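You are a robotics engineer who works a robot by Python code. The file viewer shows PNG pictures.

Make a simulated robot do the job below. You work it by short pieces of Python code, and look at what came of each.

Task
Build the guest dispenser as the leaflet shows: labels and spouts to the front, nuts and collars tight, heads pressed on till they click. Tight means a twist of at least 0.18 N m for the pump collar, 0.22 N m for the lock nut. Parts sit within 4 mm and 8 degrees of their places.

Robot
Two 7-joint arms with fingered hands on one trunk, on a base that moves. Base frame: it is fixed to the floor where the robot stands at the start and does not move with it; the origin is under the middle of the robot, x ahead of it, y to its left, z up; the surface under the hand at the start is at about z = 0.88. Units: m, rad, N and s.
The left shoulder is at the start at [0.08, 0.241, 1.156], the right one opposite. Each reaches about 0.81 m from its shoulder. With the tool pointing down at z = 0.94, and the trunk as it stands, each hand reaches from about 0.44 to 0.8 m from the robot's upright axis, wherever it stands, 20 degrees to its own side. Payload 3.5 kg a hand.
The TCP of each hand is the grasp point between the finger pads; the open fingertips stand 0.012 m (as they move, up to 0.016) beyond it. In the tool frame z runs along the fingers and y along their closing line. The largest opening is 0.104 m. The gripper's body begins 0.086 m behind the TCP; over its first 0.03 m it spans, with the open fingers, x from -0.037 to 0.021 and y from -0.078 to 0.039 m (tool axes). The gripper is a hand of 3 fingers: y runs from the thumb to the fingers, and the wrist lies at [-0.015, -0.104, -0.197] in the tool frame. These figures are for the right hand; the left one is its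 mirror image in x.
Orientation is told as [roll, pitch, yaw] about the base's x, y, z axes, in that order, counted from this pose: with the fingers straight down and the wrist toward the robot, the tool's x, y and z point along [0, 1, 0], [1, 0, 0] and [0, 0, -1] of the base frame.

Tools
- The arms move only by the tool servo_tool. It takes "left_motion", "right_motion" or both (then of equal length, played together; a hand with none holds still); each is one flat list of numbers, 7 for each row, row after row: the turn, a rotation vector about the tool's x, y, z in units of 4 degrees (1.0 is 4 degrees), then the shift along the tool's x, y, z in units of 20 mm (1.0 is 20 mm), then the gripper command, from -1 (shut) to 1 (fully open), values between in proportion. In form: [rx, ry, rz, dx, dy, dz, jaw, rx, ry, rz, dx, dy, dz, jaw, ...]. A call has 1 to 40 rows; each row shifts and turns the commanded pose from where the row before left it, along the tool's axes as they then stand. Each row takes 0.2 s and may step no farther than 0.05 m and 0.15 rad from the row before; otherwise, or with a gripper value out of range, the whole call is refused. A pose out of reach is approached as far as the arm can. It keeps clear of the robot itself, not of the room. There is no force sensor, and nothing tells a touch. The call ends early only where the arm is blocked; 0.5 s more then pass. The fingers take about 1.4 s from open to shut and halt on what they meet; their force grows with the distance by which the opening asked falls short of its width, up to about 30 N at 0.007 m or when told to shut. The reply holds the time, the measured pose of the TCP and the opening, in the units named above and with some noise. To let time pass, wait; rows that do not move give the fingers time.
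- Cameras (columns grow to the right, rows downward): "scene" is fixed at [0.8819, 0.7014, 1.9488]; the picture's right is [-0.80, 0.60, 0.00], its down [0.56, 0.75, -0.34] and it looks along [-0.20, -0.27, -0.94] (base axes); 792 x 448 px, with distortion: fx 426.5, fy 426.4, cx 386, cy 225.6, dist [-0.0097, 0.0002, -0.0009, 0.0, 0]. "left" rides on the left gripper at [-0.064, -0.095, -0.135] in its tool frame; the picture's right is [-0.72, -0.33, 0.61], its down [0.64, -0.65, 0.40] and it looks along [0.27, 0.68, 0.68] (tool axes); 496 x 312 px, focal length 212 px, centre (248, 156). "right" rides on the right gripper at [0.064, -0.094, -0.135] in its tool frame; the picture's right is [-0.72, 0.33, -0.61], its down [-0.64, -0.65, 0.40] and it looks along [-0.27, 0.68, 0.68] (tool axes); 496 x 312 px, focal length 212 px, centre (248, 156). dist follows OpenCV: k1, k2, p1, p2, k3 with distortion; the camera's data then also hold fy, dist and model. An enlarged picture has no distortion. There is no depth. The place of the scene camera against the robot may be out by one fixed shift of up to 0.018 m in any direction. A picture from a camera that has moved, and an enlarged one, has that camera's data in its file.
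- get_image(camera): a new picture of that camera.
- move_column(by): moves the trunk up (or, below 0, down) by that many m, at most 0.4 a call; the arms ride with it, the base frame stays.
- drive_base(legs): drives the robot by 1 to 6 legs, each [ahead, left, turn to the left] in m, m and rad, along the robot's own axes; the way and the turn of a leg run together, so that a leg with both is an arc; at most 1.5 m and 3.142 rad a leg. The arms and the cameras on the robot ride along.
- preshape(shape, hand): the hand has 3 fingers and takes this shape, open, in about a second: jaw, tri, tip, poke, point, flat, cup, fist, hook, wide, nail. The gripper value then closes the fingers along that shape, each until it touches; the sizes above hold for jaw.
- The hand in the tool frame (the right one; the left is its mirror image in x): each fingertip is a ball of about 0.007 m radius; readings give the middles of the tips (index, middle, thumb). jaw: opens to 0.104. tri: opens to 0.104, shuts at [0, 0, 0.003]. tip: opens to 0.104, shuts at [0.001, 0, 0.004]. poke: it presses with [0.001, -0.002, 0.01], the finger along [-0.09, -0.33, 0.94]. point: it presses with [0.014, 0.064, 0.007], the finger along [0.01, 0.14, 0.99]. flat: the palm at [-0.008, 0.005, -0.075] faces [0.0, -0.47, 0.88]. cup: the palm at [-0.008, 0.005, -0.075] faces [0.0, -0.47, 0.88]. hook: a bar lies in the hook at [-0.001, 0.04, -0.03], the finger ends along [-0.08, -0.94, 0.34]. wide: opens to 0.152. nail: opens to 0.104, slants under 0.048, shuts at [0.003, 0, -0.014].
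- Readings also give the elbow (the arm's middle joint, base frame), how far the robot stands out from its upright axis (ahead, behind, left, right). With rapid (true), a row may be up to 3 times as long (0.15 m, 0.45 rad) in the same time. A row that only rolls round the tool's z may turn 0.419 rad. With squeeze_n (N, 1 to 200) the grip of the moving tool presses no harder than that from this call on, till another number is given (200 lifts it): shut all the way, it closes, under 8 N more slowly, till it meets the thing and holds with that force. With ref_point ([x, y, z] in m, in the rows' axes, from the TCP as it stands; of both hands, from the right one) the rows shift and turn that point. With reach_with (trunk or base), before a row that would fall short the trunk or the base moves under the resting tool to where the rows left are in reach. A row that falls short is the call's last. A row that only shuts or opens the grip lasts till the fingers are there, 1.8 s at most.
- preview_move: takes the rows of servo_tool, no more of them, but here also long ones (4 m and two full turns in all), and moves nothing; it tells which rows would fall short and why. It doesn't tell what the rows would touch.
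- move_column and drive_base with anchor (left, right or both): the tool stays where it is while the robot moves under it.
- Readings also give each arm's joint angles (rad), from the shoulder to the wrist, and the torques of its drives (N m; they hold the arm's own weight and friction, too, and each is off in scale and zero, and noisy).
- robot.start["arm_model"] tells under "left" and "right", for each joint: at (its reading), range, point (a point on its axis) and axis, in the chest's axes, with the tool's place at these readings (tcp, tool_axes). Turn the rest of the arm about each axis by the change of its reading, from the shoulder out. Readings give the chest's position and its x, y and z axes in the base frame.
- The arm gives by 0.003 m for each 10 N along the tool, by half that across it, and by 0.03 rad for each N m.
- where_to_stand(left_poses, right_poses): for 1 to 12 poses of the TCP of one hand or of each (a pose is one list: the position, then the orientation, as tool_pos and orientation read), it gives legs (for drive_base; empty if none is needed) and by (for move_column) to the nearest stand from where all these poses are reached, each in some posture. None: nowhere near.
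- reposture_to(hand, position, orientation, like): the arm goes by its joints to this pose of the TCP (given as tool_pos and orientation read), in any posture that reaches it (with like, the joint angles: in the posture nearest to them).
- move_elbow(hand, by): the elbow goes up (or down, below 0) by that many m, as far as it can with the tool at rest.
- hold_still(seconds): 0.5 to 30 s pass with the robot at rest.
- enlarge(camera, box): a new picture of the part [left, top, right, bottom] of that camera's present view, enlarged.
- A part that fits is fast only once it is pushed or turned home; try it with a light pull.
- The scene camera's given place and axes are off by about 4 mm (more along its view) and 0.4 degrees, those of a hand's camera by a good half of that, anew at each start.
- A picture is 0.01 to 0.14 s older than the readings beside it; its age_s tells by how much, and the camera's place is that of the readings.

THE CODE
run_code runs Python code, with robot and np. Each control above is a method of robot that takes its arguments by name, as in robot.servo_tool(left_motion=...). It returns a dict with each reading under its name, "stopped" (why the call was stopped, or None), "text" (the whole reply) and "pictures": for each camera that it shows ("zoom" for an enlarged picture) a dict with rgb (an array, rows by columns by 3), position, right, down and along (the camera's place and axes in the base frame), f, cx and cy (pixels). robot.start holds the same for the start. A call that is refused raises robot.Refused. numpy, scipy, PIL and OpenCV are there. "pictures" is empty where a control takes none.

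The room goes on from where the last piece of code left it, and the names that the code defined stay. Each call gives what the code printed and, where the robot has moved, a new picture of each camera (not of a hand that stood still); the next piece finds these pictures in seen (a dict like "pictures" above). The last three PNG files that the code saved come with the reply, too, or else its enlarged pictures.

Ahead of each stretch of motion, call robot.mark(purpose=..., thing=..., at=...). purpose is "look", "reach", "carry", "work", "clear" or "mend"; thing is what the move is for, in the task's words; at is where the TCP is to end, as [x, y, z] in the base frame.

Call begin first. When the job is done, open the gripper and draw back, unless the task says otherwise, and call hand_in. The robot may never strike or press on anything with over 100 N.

Request:
begin()

```text
The code runs in /workdir/runs/start0.
time_s: 0.0
left_tool_pos: [0.409, 0.3918, 1.1107]
left_orientation: [0.0, -0.001, 0.0]
left_grip_width: 0.1034
left_shape: jaw
left_fingertips: [[-0.0055, 0.058, 0.003], [0.0113, 0.0586, 0.0039], [-0.0003, -0.0592, 0.002]]
left_joint angles: [0.778, 1.339, 0.12, 2.187, 1.426, -1.772, 0.585]
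left_joint torques: [5.71, 11.42, 5.88, -0.82, -0.33, 0.31, 0.05]
left_elbow: [0.1407, 0.5332, 1.1172]
right_tool_pos: [0.4937, 0.0436, 1.1063]
right_orientation: [0.001, -0.001, 0.0]
right_grip_width: 0.1036
right_shape: jaw
right_fingertips: [[0.0062, 0.058, 0.0027], [-0.011, 0.0591, 0.0041], [0.0004, -0.0591, 0.0018]]
right_joint angles: [1.92, 0.079, -1.278, 1.649, -2.03, 1.833, -1.702]
right_joint torques: [12.83, 0.71, 4.94, -1.1, -0.47, -0.14, -0.01]
right_elbow: [0.3747, -0.2346, 1.2173]
trunk travel left (down, up): [-0.254, 0.5]
robot x, y, heading: [0.0022, -0.0013, 0.001]
stands out: [0.57, 0.24, 0.607, 0.303]
chest position: [0.0609, 0.0006, 1.1593]
chest axes: [[0.9859, 0.0, -0.1674], [0.0, 1.0, 0.0], [0.1674, 0.0, 0.9859]]
at 0 s; pictures: scene, right, left
```

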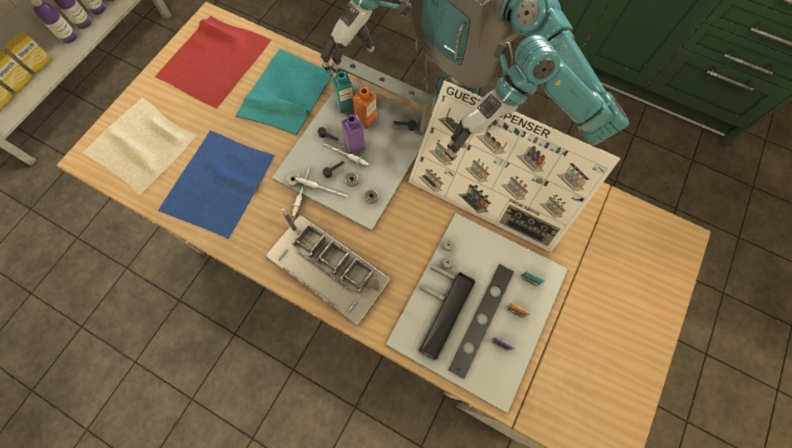

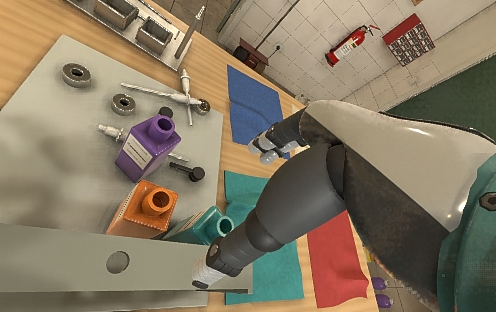

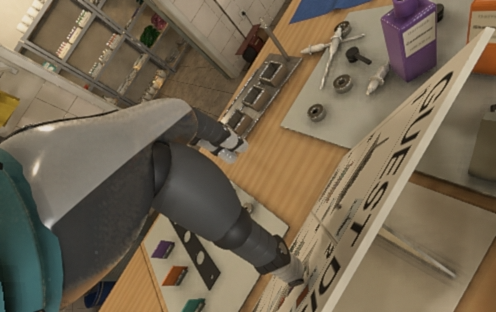

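```python
import json
from PIL import Image
print(robot.start.keys())
for k,v in robot.start.items():
    if k not in ('pictures','text'): print(k, v)
def zoom(cam, box, name=None):
    r=robot.enlarge(camera=cam, box=box)
    p=r['pictures']['zoom']
    if name: Image.fromarray(p['rgb']).save(name)
    return p
z=zoom('scene',[400,70,630,260],'a.png'); print({k:v for k,v in z.items() if k!='rgb'}, z['rgb'].shape)
z=zoom('scene',[260,50,440,240],'b.png')
z=zoom('scene',[250,190,410,330],'c.png')
```

```text
dict_keys(['stopped', 'text', 'time_s', 'left_tool_pos', 'left_orientation', 'left_grip_width', 'left_shape', 'left_fingertips', 'left_joint angles', 'left_joint torques', 'left_elbow', 'right_tool_pos', 'right_orientation', 'right_grip_width', 'right_shape', 'right_fingertips', 'right_joint angles', 'right_joint torques', 'right_elbow', 'trunk travel left (down, up)', 'robot x, y, heading', 'stands out', 'chest position', 'chest axes', 'pictures', 'arm_model'])
stopped None
time_s 0.0
left_tool_pos [0.409, 0.3918, 1.1107]
left_orientation [0.0, -0.001, 0.0]
left_grip_width 0.1034
left_shape jaw
left_fingertips [[-0.0055, 0.058, 0.003], [0.0113, 0.0586, 0.0039], [-0.0003, -0.0592, 0.002]]
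left_joint angles [0.778, 1.339, 0.12, 2.187, 1.426, -1.772, 0.585]
left_joint torques [5.71, 11.42, 5.88, -0.82, -0.33, 0.31, 0.05]
left_elbow [0.1407, 0.5332, 1.1172]
right_tool_pos [0.4937, 0.0436, 1.1063]
right_orientation [0.001, -0.001, 0.0]
right_grip_width 0.1036
right_shape jaw
right_fingertips [[0.0062, 0.058, 0.0027], [-0.011, 0.0591, 0.0041], [0.0004, -0.0591, 0.0018]]
right_joint angles [1.92, 0.079, -1.278, 1.649, -2.03, 1.833, -1.702]
right_joint torques [12.83, 0.71, 4.94, -1.1, -0.47, -0.14, -0.01]
right_elbow [0.3747, -0.2346, 1.2173]
trunk travel left (down, up) [-0.254, 0.5]
robot x, y, heading [0.0022, -0.0013, 0.001]
stands out [0.57, 0.24, 0.607, 0.303]
chest position [0.0609, 0.0006, 1.1593]
chest axes [[0.9859, 0.0, -0.1674], [0.0, 1.0, 0.0], [0.1674, 0.0, 0.9859]]
arm_model {'left': {'at': [0.77877, 1.33919, 0.11956, 2.18725, 1.42646, -1.77099, 0.58469], 'range': [[-1.15192, 2.96706], [-0.40143, 2.56563], [-2.56563, 2.56563], [0.03491, 2.51327], [-2.86234, 2.86234], [-2.00713, 2.00713], [-3.00197, 3.00197]], 'point': [[0.02, 0.1735, 0.0], [0.02, 0.2405, 0.0], [0.0346, 0.3286, -0.0148], [0.0866, 0.5349, -0.0269], [0.1379, 0.51, 0.0474], [0.2168, 0.4077, 0.1858], [0.2568, 0.4077, 0.148]], 'axis': [[0.0, -1.0, 0.0], [0.7117, 0.0, 0.7025], [-0.1613, -0.9733, 0.1634], [0.7637, -0.2279, -0.604], [-0.4168, 0.5404, -0.731], [-0.3779, -0.8343, -0.4013], [-0.7273, -0.0006, 0.6863]], 'slides': [False, False, False, False, False, False, False], 'tcp': [0.3529, 0.3927, 0.0088], 'tool_axes': [[-0.0011, 1.0, -0.0002], [0.9858, 0.0011, 0.1678], [0.1678, 0.0, -0.9858]]}, 'right': {'at': [1.92021, 0.07924, -1.2781, 1.64916, -2.02929, 1.83225, -1.70222], 'range': [[-1.15192, 2.96706], [-0.40143, 2.56563], [-2.56563, 2.56563], [0.03491, 2.51327], [-2.86234, 2.86234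], [-2.00713, 2.00713], [-3.00197, 3.00197]], 'point': [[0.02, -0.1735, 0.0], [0.02, -0.2405, 0.0], [0.1047, -0.2477, 0.0309], [0.3017, -0.2369, 0.1115], [0.3195, -0.1517, 0.1459], [0.3004, 0.0296, 0.1969], [0.3404, 0.0296, 0.1592]], 'axis': [[0.0, -1.0, 0.0], [0.3424, 0.0, -0.9395], [0.9366, -0.0791, 0.3413], [-0.3493, -0.2876, 0.8918], [-0.1008, 0.9577, 0.2694], [-0.6807, 0.1311, -0.7207], [0.727, -0.0002, -0.6867]], 'slides': [False, False, False, False, False, False, False], 'tcp': [0.4364, 0.0446, 0.0199], 'tool_axes': [[0.0002, 1.0, -0.0001], [0.9859, -0.0001, 0.1673], [0.1673, -0.0001, -0.9859]]}}
{'position': array([0.8819, 0.7014, 1.9488]), 'right': array([-0.8013,  0.5983,  0.    ]), 'down': array([ 0.5626,  0.7535, -0.3402]), 'along': array([-0.2036, -0.2726, -0.9403]), 'f': 999.6, 'cx': 92.5, 'cy': 365.7, 'age_s': 0.085} (447, 792, 3)
at 0 s; pictures: a.png, b.png, c.png
```

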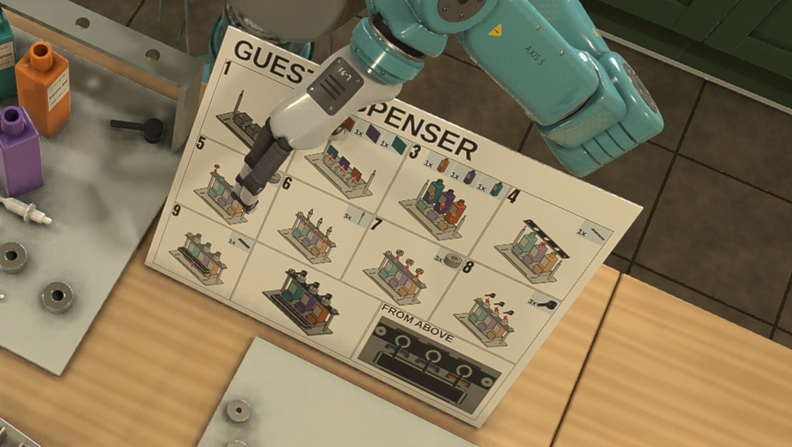

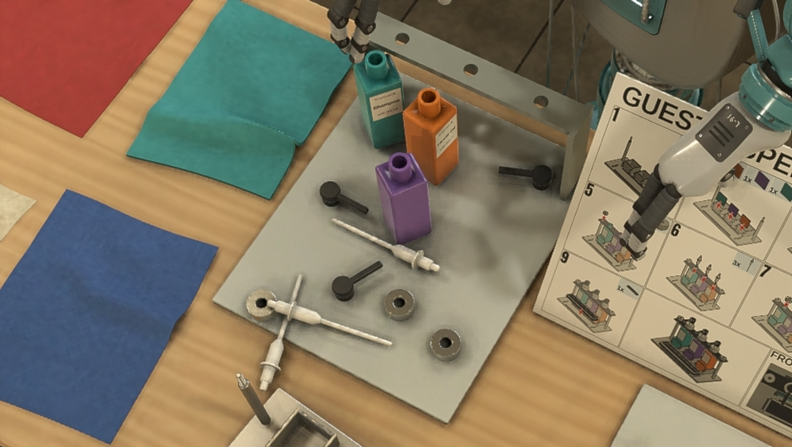

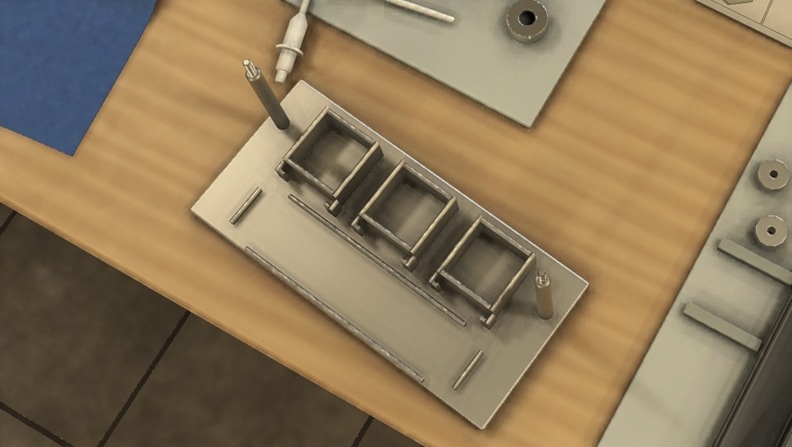

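```python
import cv2
S=robot.start['pictures']['scene']
print({k:v for k,v in S.items() if k!='rgb'})
def ray(p,u,v):
    f=p['f']; fy=p.get('fy',f)
    x=(u-p['cx'])/f; y=(v-p['cy'])/fy
    if 'dist' in p and p['dist'] is not None:
        pts=cv2.undistortPoints(np.array([[[u,v]]],float),np.array([[f,0,p['cx']],[0,fy,p['cy']],[0,0,1]]),np.array(p['dist'],float))
        x,y=pts[0,0]
    d=x*np.array(p['right'])+y*np.array(p['down'])+np.array(p['along'])
    return np.array(p['position']),d/np.linalg.norm(d)
def atz(p,u,v,z):
    o,d=ray(p,u,v); return o+d*(z-o[2])/d[2]
def proj(p,P):
    P=np.atleast_2d(np.array(P,float))-p['position']
    x=P@p['right'];y=P@p['down'];z=P@p['along']
    x=x/z;y=y/z
    if 'dist' in p and p['dist'] is not None:
        k1,k2,p1,p2,k3=p['dist']; r2=x*x+y*y; k=1+k1*r2+k2*r2**2+k3*r2**3
        x,y=x*k+2*p1*x*y+p2*(r2+2*x*x), y*k+p1*(r2+2*y*y)+2*p2*x*y
    return np.stack([p['cx']+p['f']*x,p['cy']+p.get('fy',p['f'])*y],-1)
def mosaic(cam,x0,y0,x1,y1,w=132,h=74):
    tiles=[]
    for y in np.arange(y0,y1,h-10):
        for x in np.arange(x0,x1,w-10):
            tiles.append(zoom(cam,[float(x),float(y),float(x+w),float(y+h)]))
    return tiles
def render(tiles,O,ex,ey,W,H):
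    uu,vv=np.meshgrid(np.arange(W),np.arange(H))
    P=O+uu.reshape(-1,1)*ex+vv.reshape(-1,1)*ey
    acc=np.zeros((H,W,3));wt=np.zeros((H,W))
    for t in tiles:
        q=proj(t,P).astype(np.float32); mx=q[:,0].reshape(H,W); my=q[:,1].reshape(H,W)
        h,w=t['rgb'].shape[:2]
        m=np.clip(np.minimum(np.minimum(mx,w-1-mx),np.minimum(my,h-1-my)),0,30)
        acc+=cv2.remap(t['rgb'],mx,my,cv2.INTER_CUBIC)*m[...,None]; wt+=m
    return (acc/np.maximum(wt,1e-6)[...,None]).clip(0,255).astype(np.uint8)
T=mosaic('scene',400,70,620,255)
print(len(T),T[0]['f'])
# leaflet corners in first zoom
za=zoom('scene',[400,70,630,260])
BL=atz(za,146,264,0.88);BR=atz(za,478,427,0.88);print(BL,BR)
ex=(BR-BL)/np.linalg.norm(BR-BL)
best=None
for h in np.arange(0.95,1.25,0.002):
    TL=atz(za,229,26,h);TR=atz(za,642,208,h)
    e=abs(np.linalg.norm(TR-TL)-np.linalg.norm(BR-BL))
    if best is None or e<best[0]: best=(e,h,TL,TR)
print(best)
TL,TR=best[2:]
LW=np.linalg.norm(BR-BL);LH=np.linalg.norm(TL-BL);print(LW,LH)
s=LW/1800
LEAF=render(T,TL,(TR-TL)/1800,(BL-TL)/LH*s,1800,int(LH/s))
Image.fromarray(LEAF).save('a.png')
```

```text
{'position': array([0.8819, 0.7014, 1.9488]), 'right': array([-0.8013,  0.5983,  0.    ]), 'down': array([ 0.5626,  0.7535, -0.3402]), 'along': array([-0.2036, -0.2726, -0.9403]), 'f': 426.5, 'cx': 386.0, 'cy': 225.6, 'fy': 426.4, 'dist': array([-0.0097,  0.0002, -0.0009,  0.    ,  0.    ]), 'model': 'radial', 'age_s': 0.085}
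6 2553.6
[0.52347366 0.32702613 0.88      ] [0.35023296 0.70623156 0.88      ]
(np.float64(0.00012931936896226626), np.float64(1.1440000000000001), array([0.38984647, 0.26521309, 1.144     ]), array([0.21668813, 0.64459829, 1.144     ]))
0.4169041812191558 0.3022798025301494
at 0 s; pictures: a.png
```

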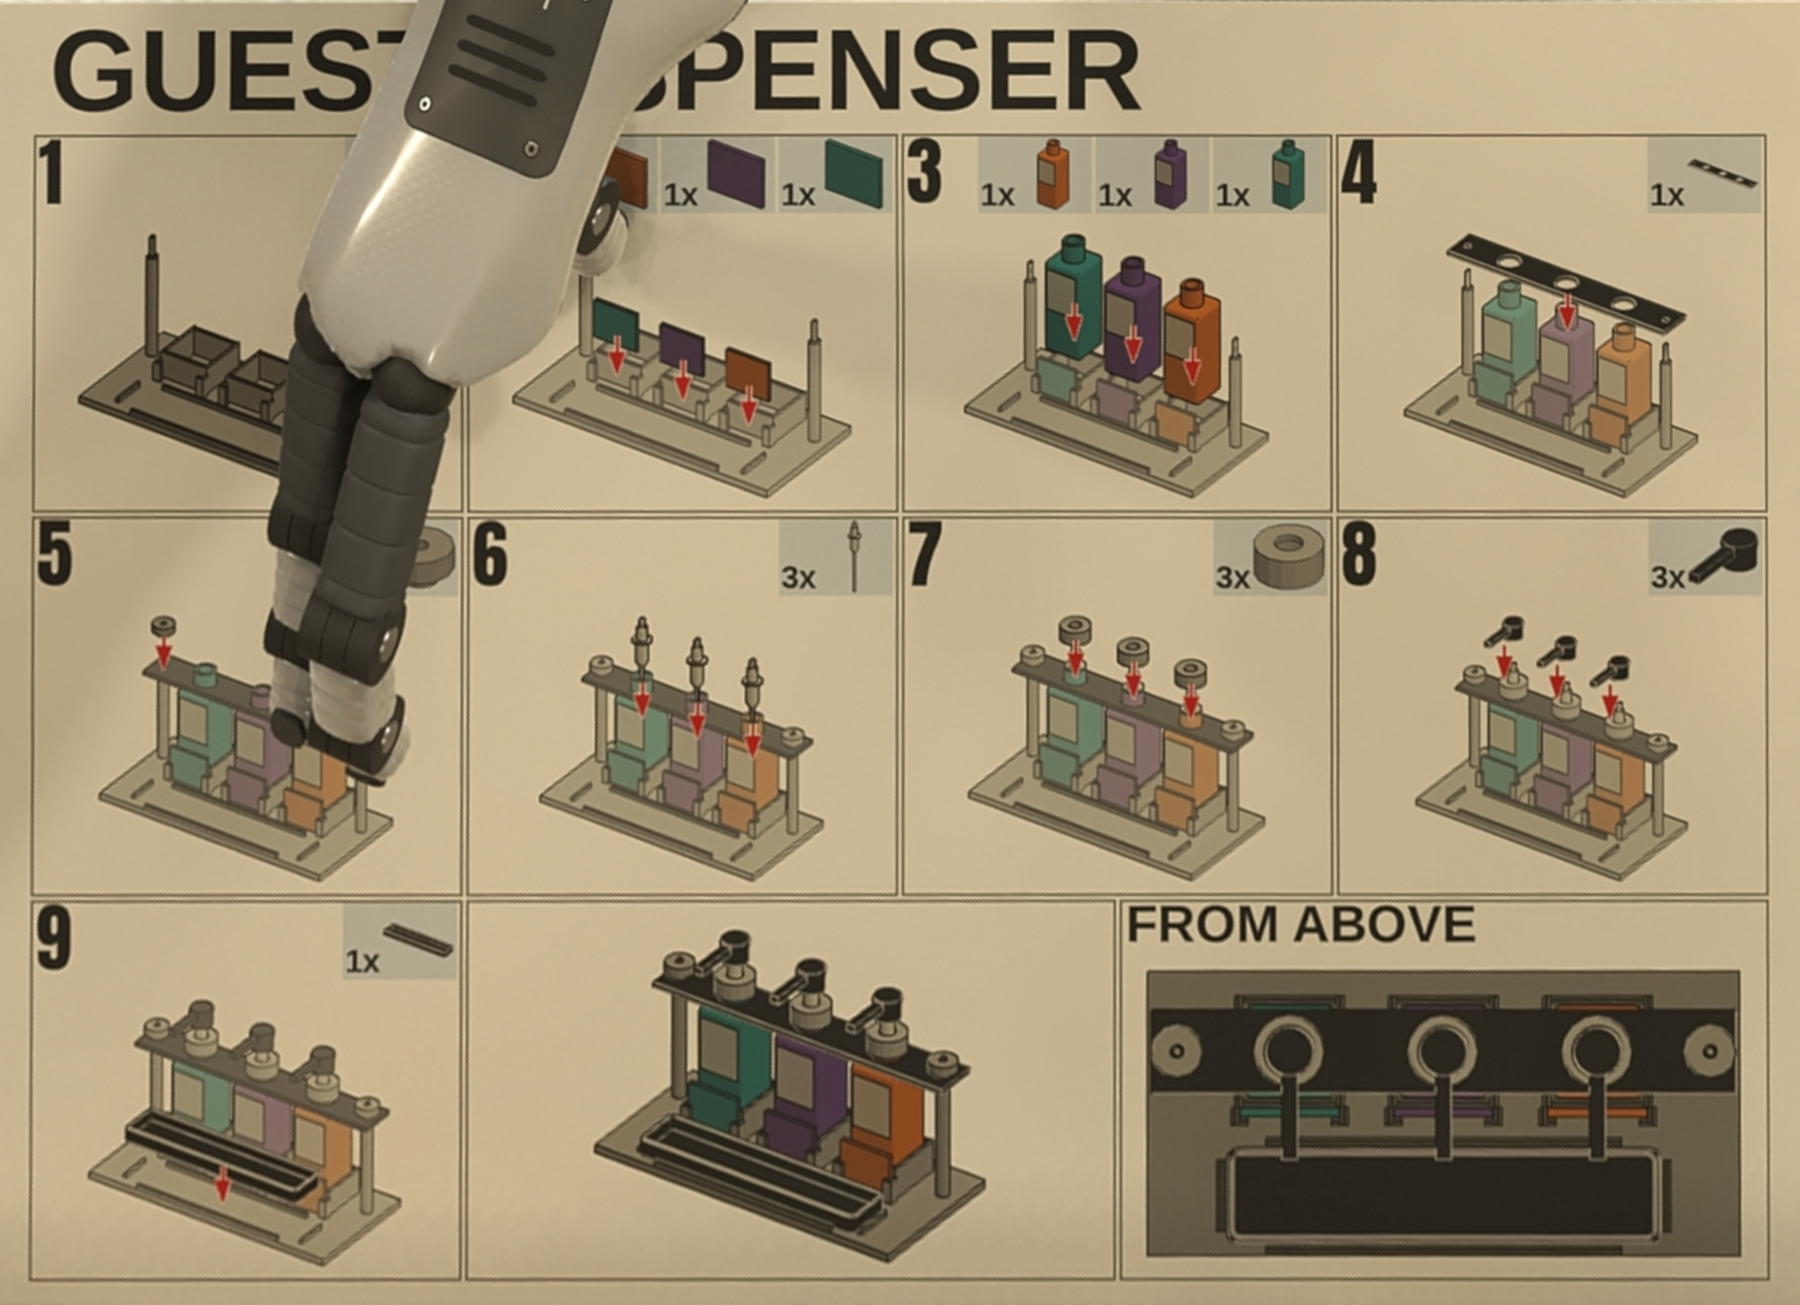

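```python
TT=mosaic('scene',255,50,580,420)
print(len(TT))
def ortho(tiles,x0,x1,y0,y1,z,s=0.0005,grid=0.05):
    # image: up = +x, left = +y  (robot's view)
    W=int((y1-y0)/s);H=int((x1-x0)/s)
    im=render(tiles,np.array([x1,y1,z]),np.array([0,-s,0]),np.array([-s,0,0]),W,H).copy()
    if grid:
        for x in np.arange(np.ceil(x0/grid)*grid,x1,grid):
            v=int(round((x1-x)/s)); cv2.line(im,(0,v),(12,v),(255,255,0),1); cv2.putText(im,'%.2f'%x,(14,v+4),0,0.4,(255,255,0),1)
            for y in np.arange(np.ceil(y0/grid)*grid,y1,grid):
                u=int(round((y1-y)/s)); cv2.drawMarker(im,(u,v),(255,0,0),cv2.MARKER_CROSS,5)
        for y in np.arange(np.ceil(y0/grid)*grid,y1,grid):
            u=int(round((y1-y)/s)); cv2.line(im,(u,0),(u,12),(255,255,0),1); cv2.putText(im,'%.2f'%y,(u-14,24),0,0.4,(255,255,0),1)
    return im
def save(im,n): Image.fromarray(im).save(n)
save(ortho(TT,0.2,1.0,-0.25,0.95,0.88,0.0007),'a.png')
```

```text
18
at 0 s; pictures: a.png
```

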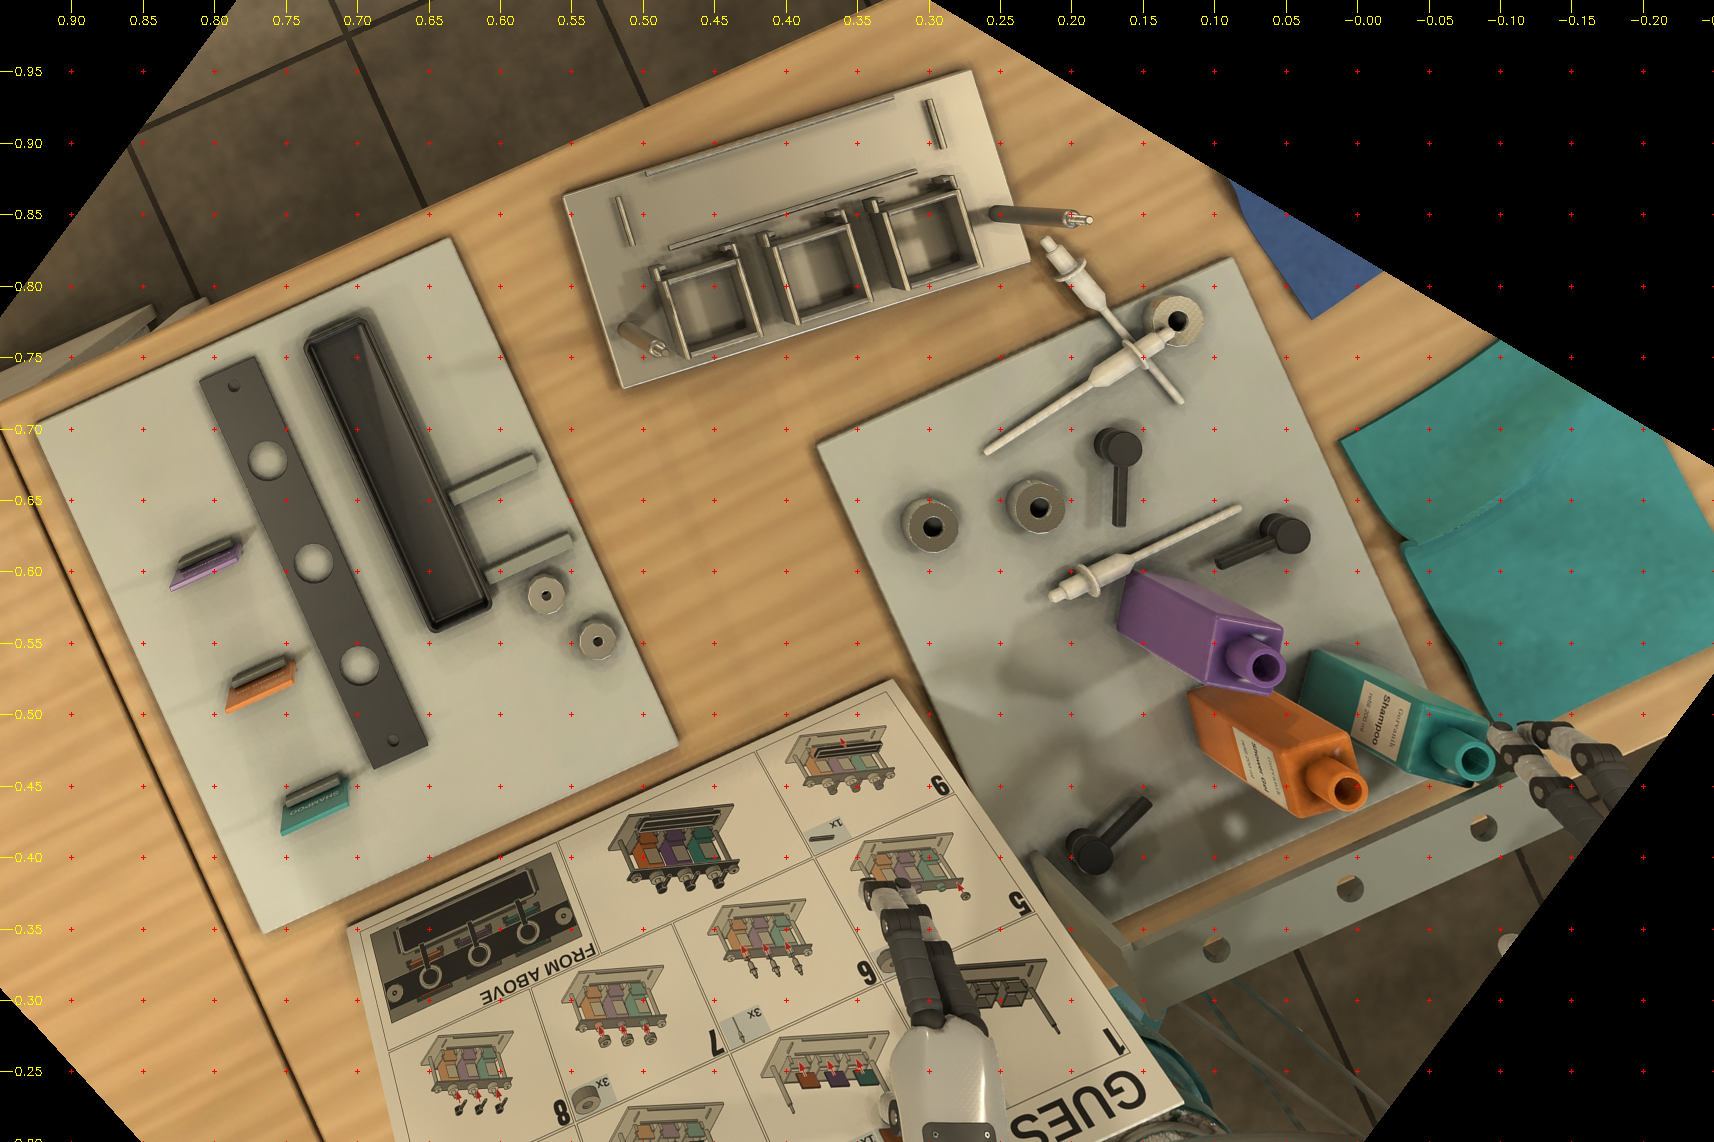

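```python
zoom('scene',[300,0,660,200],'a.png')
save(cv2.resize(robot.start['pictures']['right']['rgb'],None,fx=3,fy=3,interpolation=cv2.INTER_CUBIC),'b.png')
save(cv2.resize(robot.start['pictures']['left']['rgb'],None,fx=3,fy=3,interpolation=cv2.INTER_CUBIC),'c.png')
for c in ('left','right'): print({k:v for k,v in robot.start['pictures'][c].items() if k!='rgb'})
print([m for m in dir(robot) if not m.startswith('_')])
import time
```

```text
{'position': array([0.3143, 0.3287, 1.2445]), 'right': array([-0.3249, -0.7194, -0.6139]), 'down': array([-0.6521,  0.6406, -0.4056]), 'along': array([ 0.6851,  0.2684, -0.6773]), 'f': 211.7, 'cx': 248.0, 'cy': 156.0, 'age_s': 0.108}
{'position': array([0.3993, 0.1095, 1.2423]), 'right': array([ 0.326 , -0.7185,  0.6144]), 'down': array([-0.6524, -0.6413, -0.4039]), 'along': array([ 0.6842, -0.269 , -0.6778]), 'f': 211.7, 'cx': 248.0, 'cy': 156.0, 'age_s': 0.074}
['Refused', 'start']
at 0 s; pictures: a.png, b.png, c.png
```

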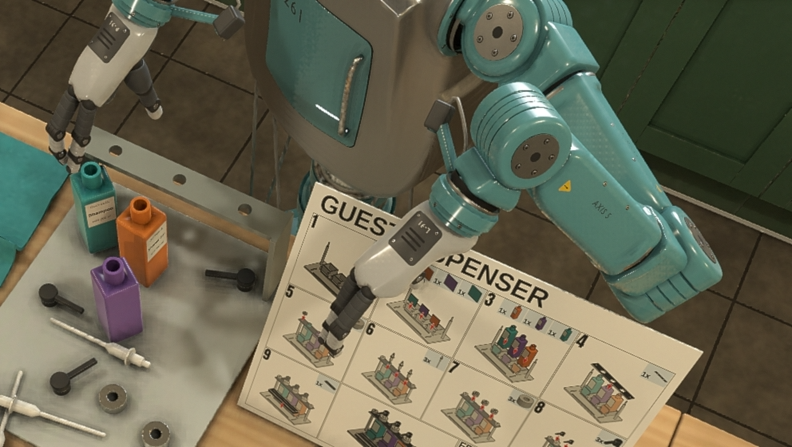

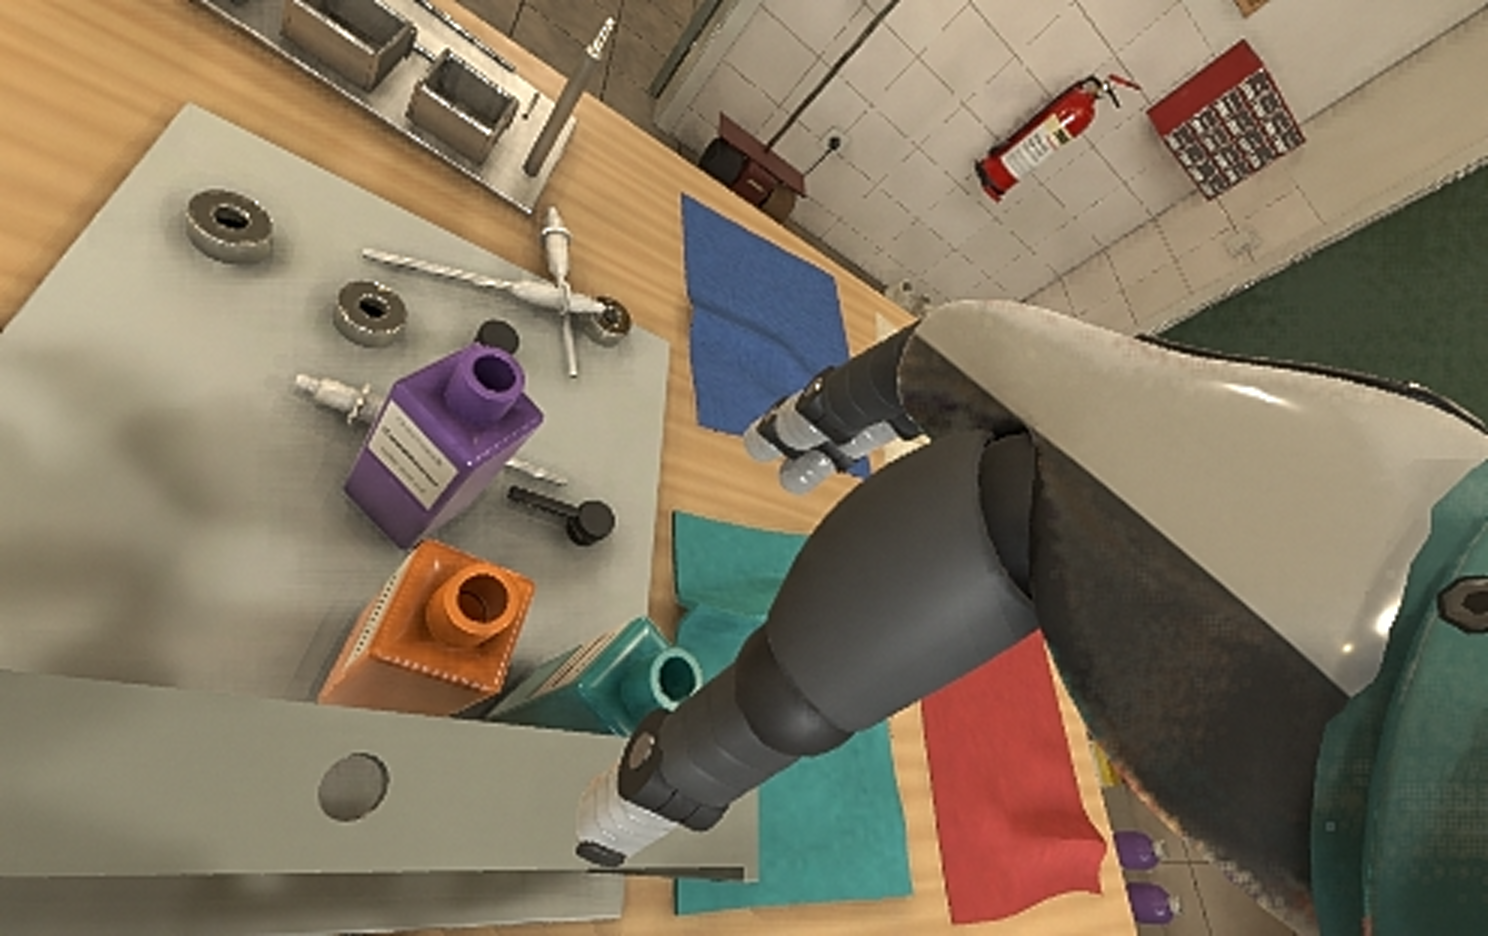

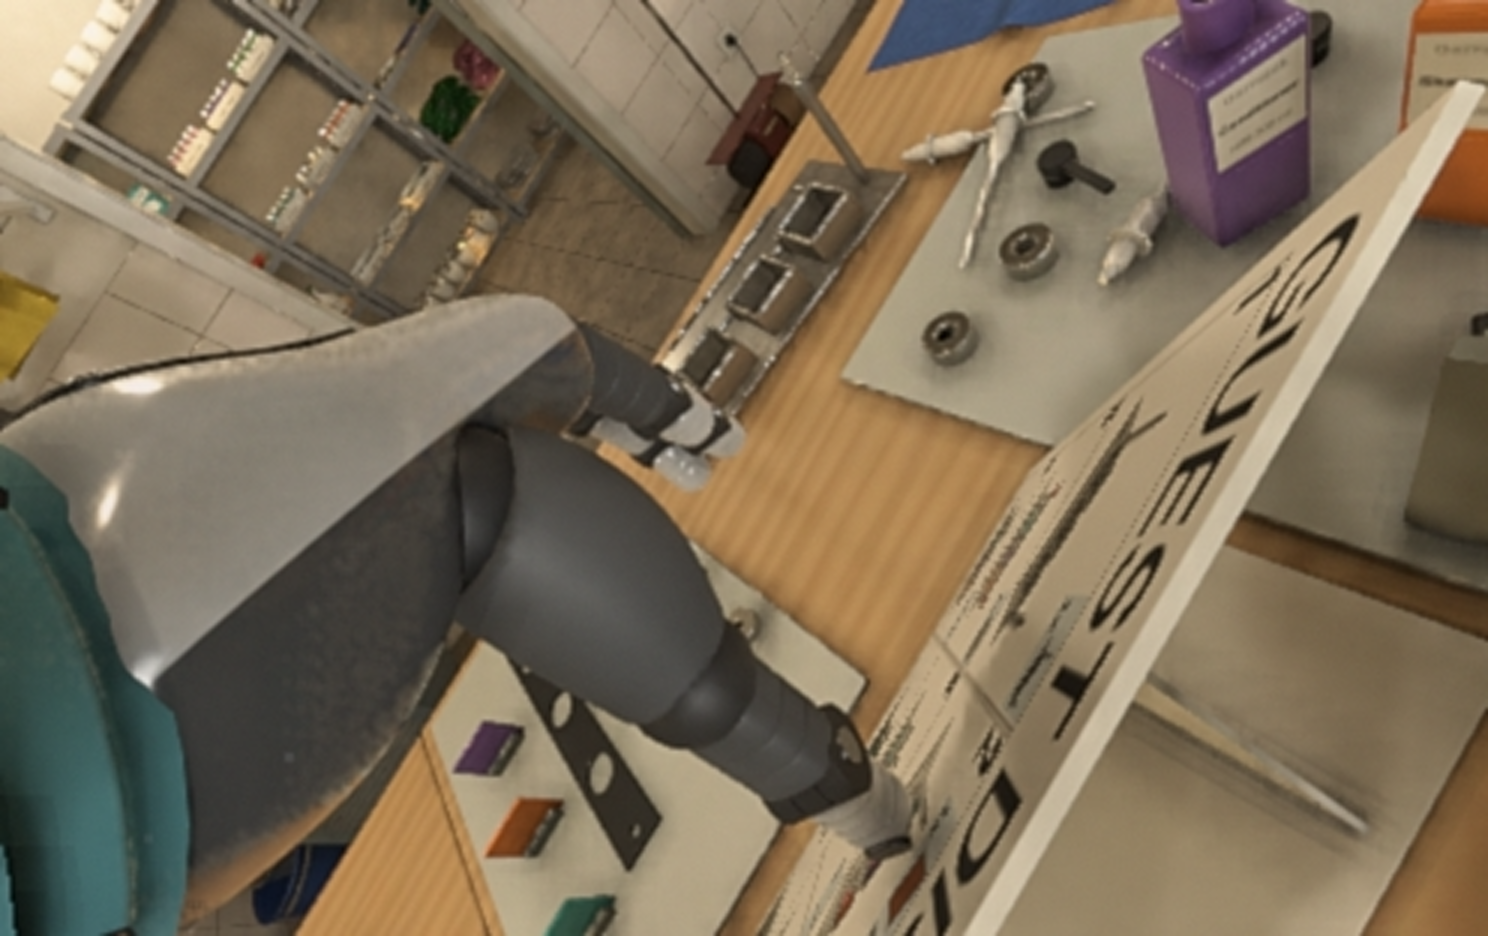

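```python
def up(im,k): return cv2.resize(im,None,fx=k,fy=k,interpolation=cv2.INTER_CUBIC)
save(ortho(TT,0.70,0.98,0.14,0.60,0.886,0.00027),'a.png')
save(ortho(TT,0.40,0.85,0.48,0.88,0.884,0.0003),'b.png')
save(ortho(TT,0.36,0.86,-0.12,0.36,0.886,0.00033),'c.png')
```

```text
at 0 s; pictures: a.png, b.png, c.png
```

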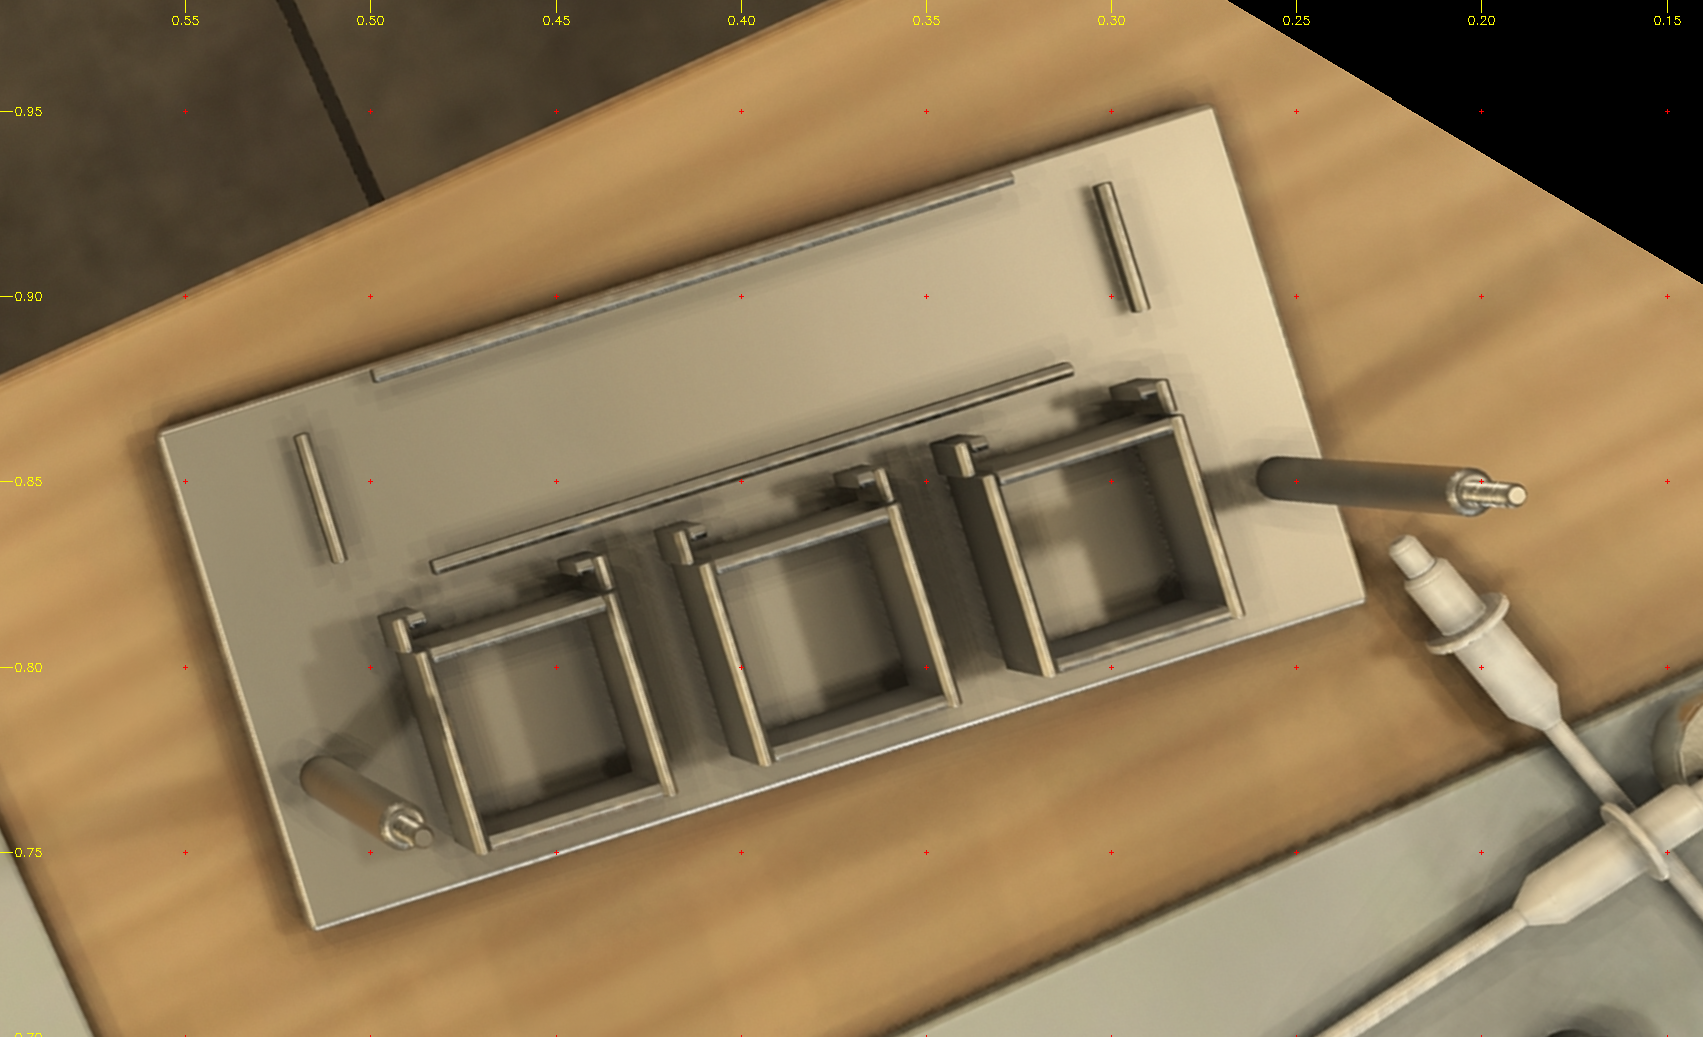

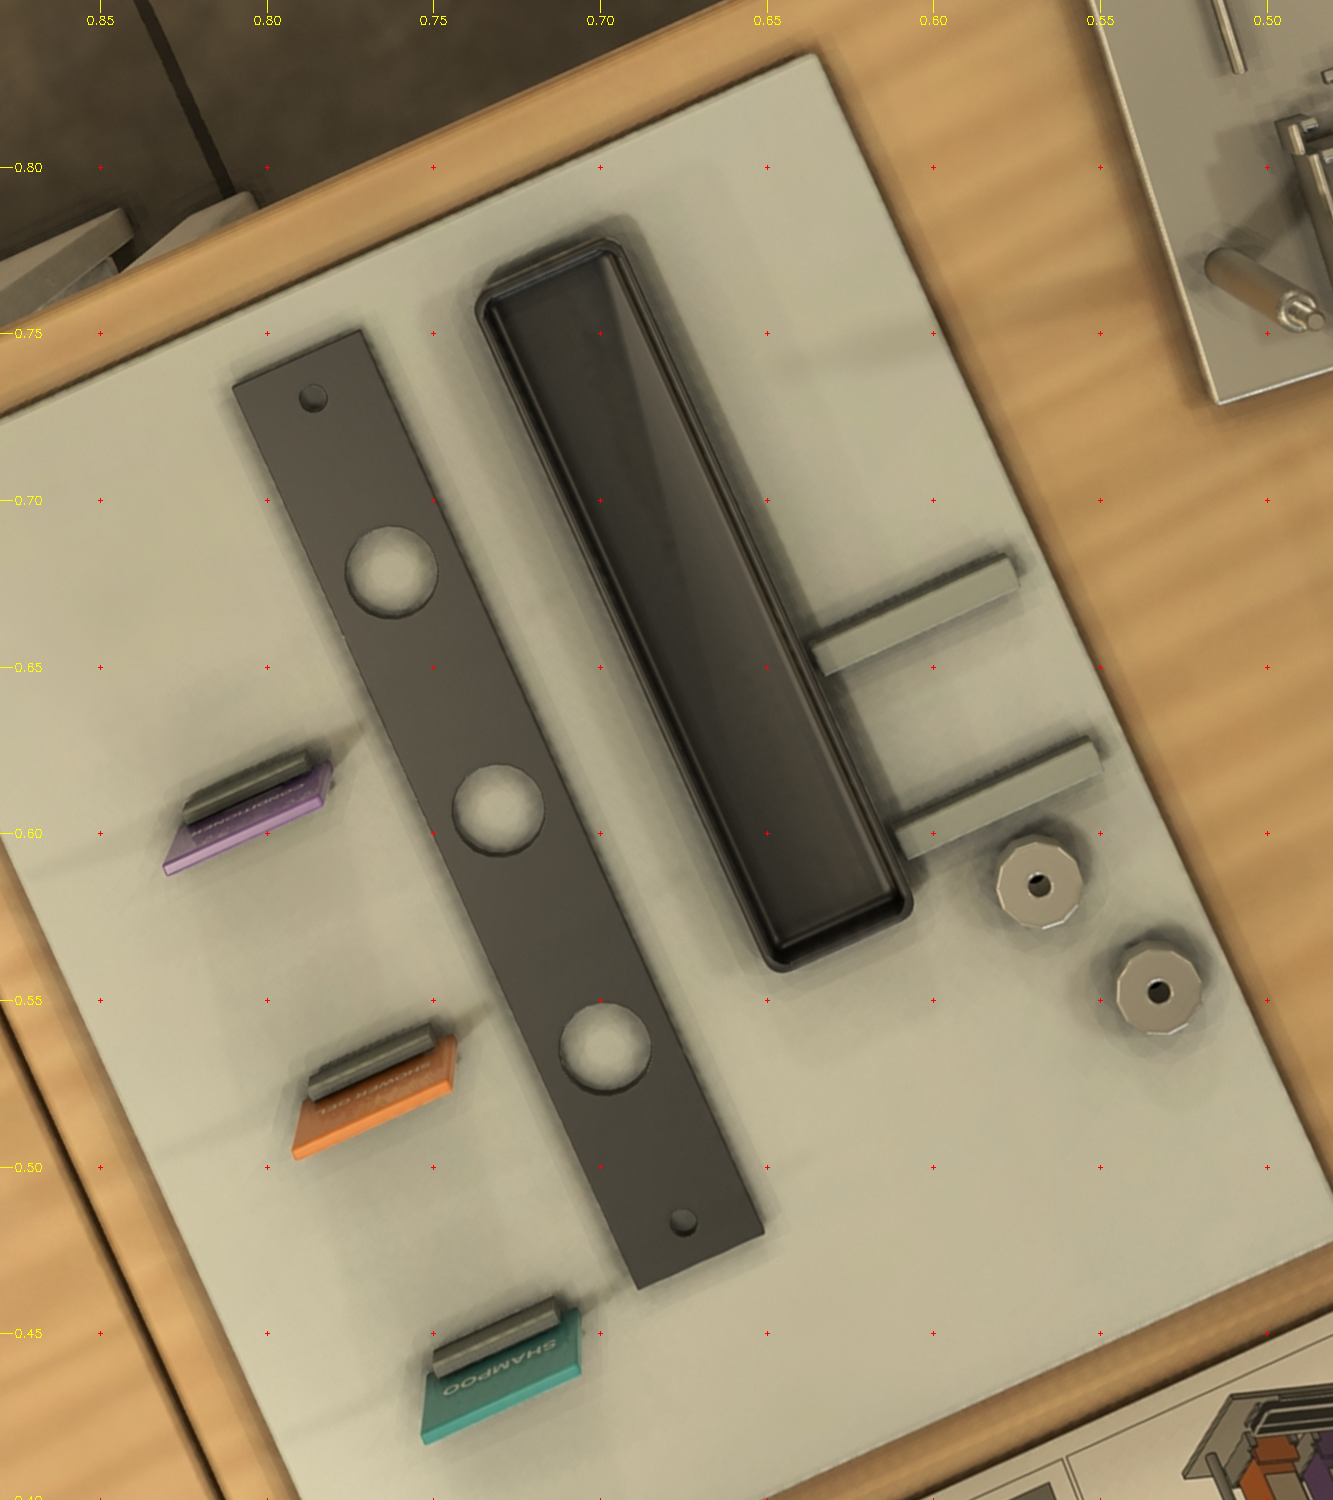

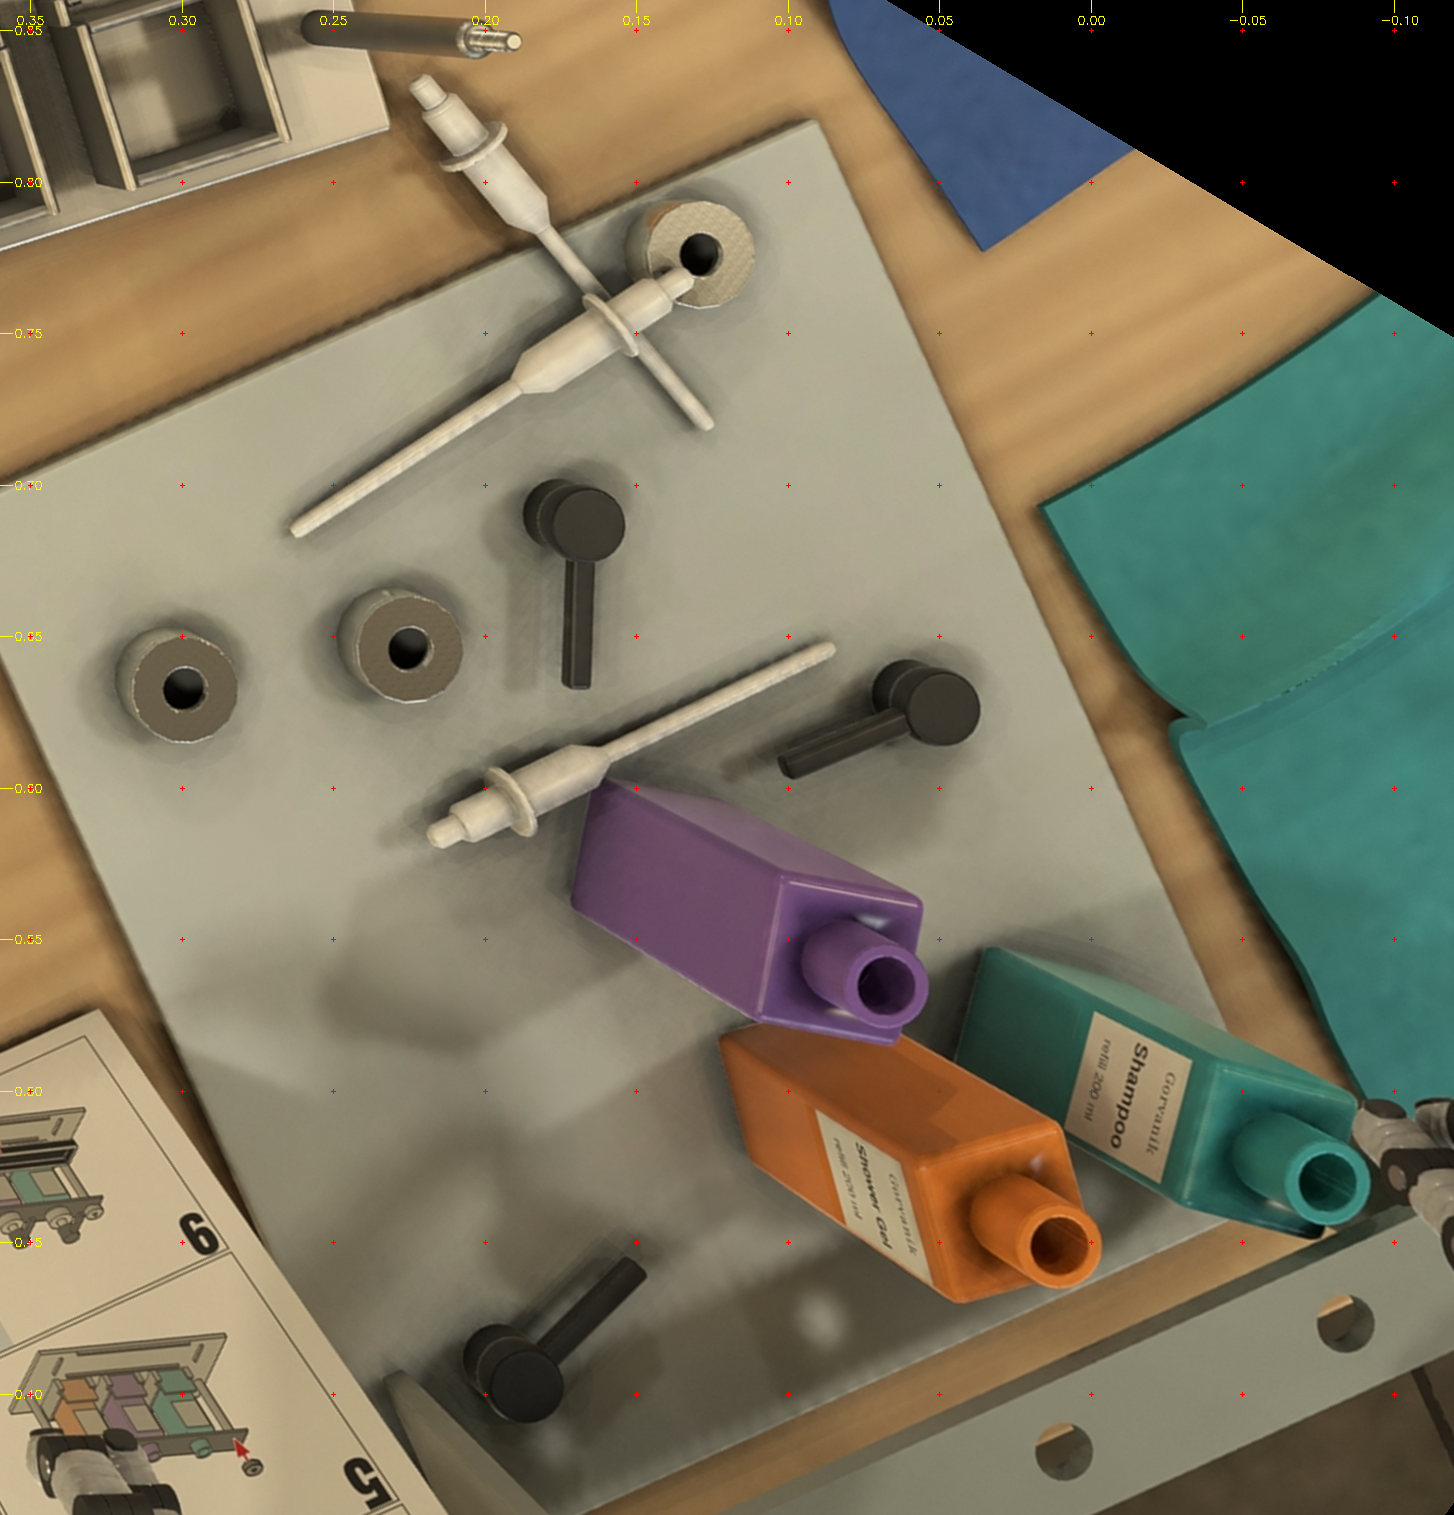

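```python
TA=mosaic('scene',0,0,792,448,w=274,h=158)
save(ortho(TA,-1.2,2.2,-2.2,2.0,0.0,0.0028,grid=0.2),'a.png')
save(ortho(TA,-0.2,1.5,-1.0,1.5,0.88,0.0017,grid=0.1),'b.png')
zoom('scene',[400,350,574,448],'c.png')
for nm,lp,rp in [('tagP L',[[0.61,0.80,0.92,0,0,0.43]],None),('well L',[[0.80,0.46,1.1,0,0,0.3]],None),('well R',None,[[0.84,0.31,1.1,0,0,0.3]]),('tray L',[[0.88,0.41,0.9,0,0,0.3]],None),('tray R',None,[[0.88,0.41,0.9,0,0,0.3]]),('tray Rf',None,[[0.88,0.41,0.9,0,0,3.4]]),('head Lf',[[0.41,0.195,0.9,0,0,3.5]],None)]:
    kw={}
    if lp: kw['left_poses']=lp
    if rp: kw['right_poses']=rp
    try:
        r=robot.where_to_stand(**kw); print(nm, r['text'] if r else r)
    except Exception as e: print(nm,e)
```

```text
Traceback (most recent call last):
  File "code6", line 2, in <module>
    TA=mosaic('scene',0,0,792,448,w=274,h=158)
  File "code2", line 27, in mosaic
    tiles.append(zoom(cam,[float(x),float(y),float(x+w),float(y+h)]))
                 ~~~~^^^^^^^^^^^^^^^^^^^^^^^^^^^^^^^^^^^^^^^^^^^^^^^
  File "code1", line 8, in zoom
    r=robot.enlarge(camera=cam, box=box)
Refused: 802.0 is not a number from 0 to 792
at 0 s; pictures: 031_zoom.png, 032_zoom.png
```

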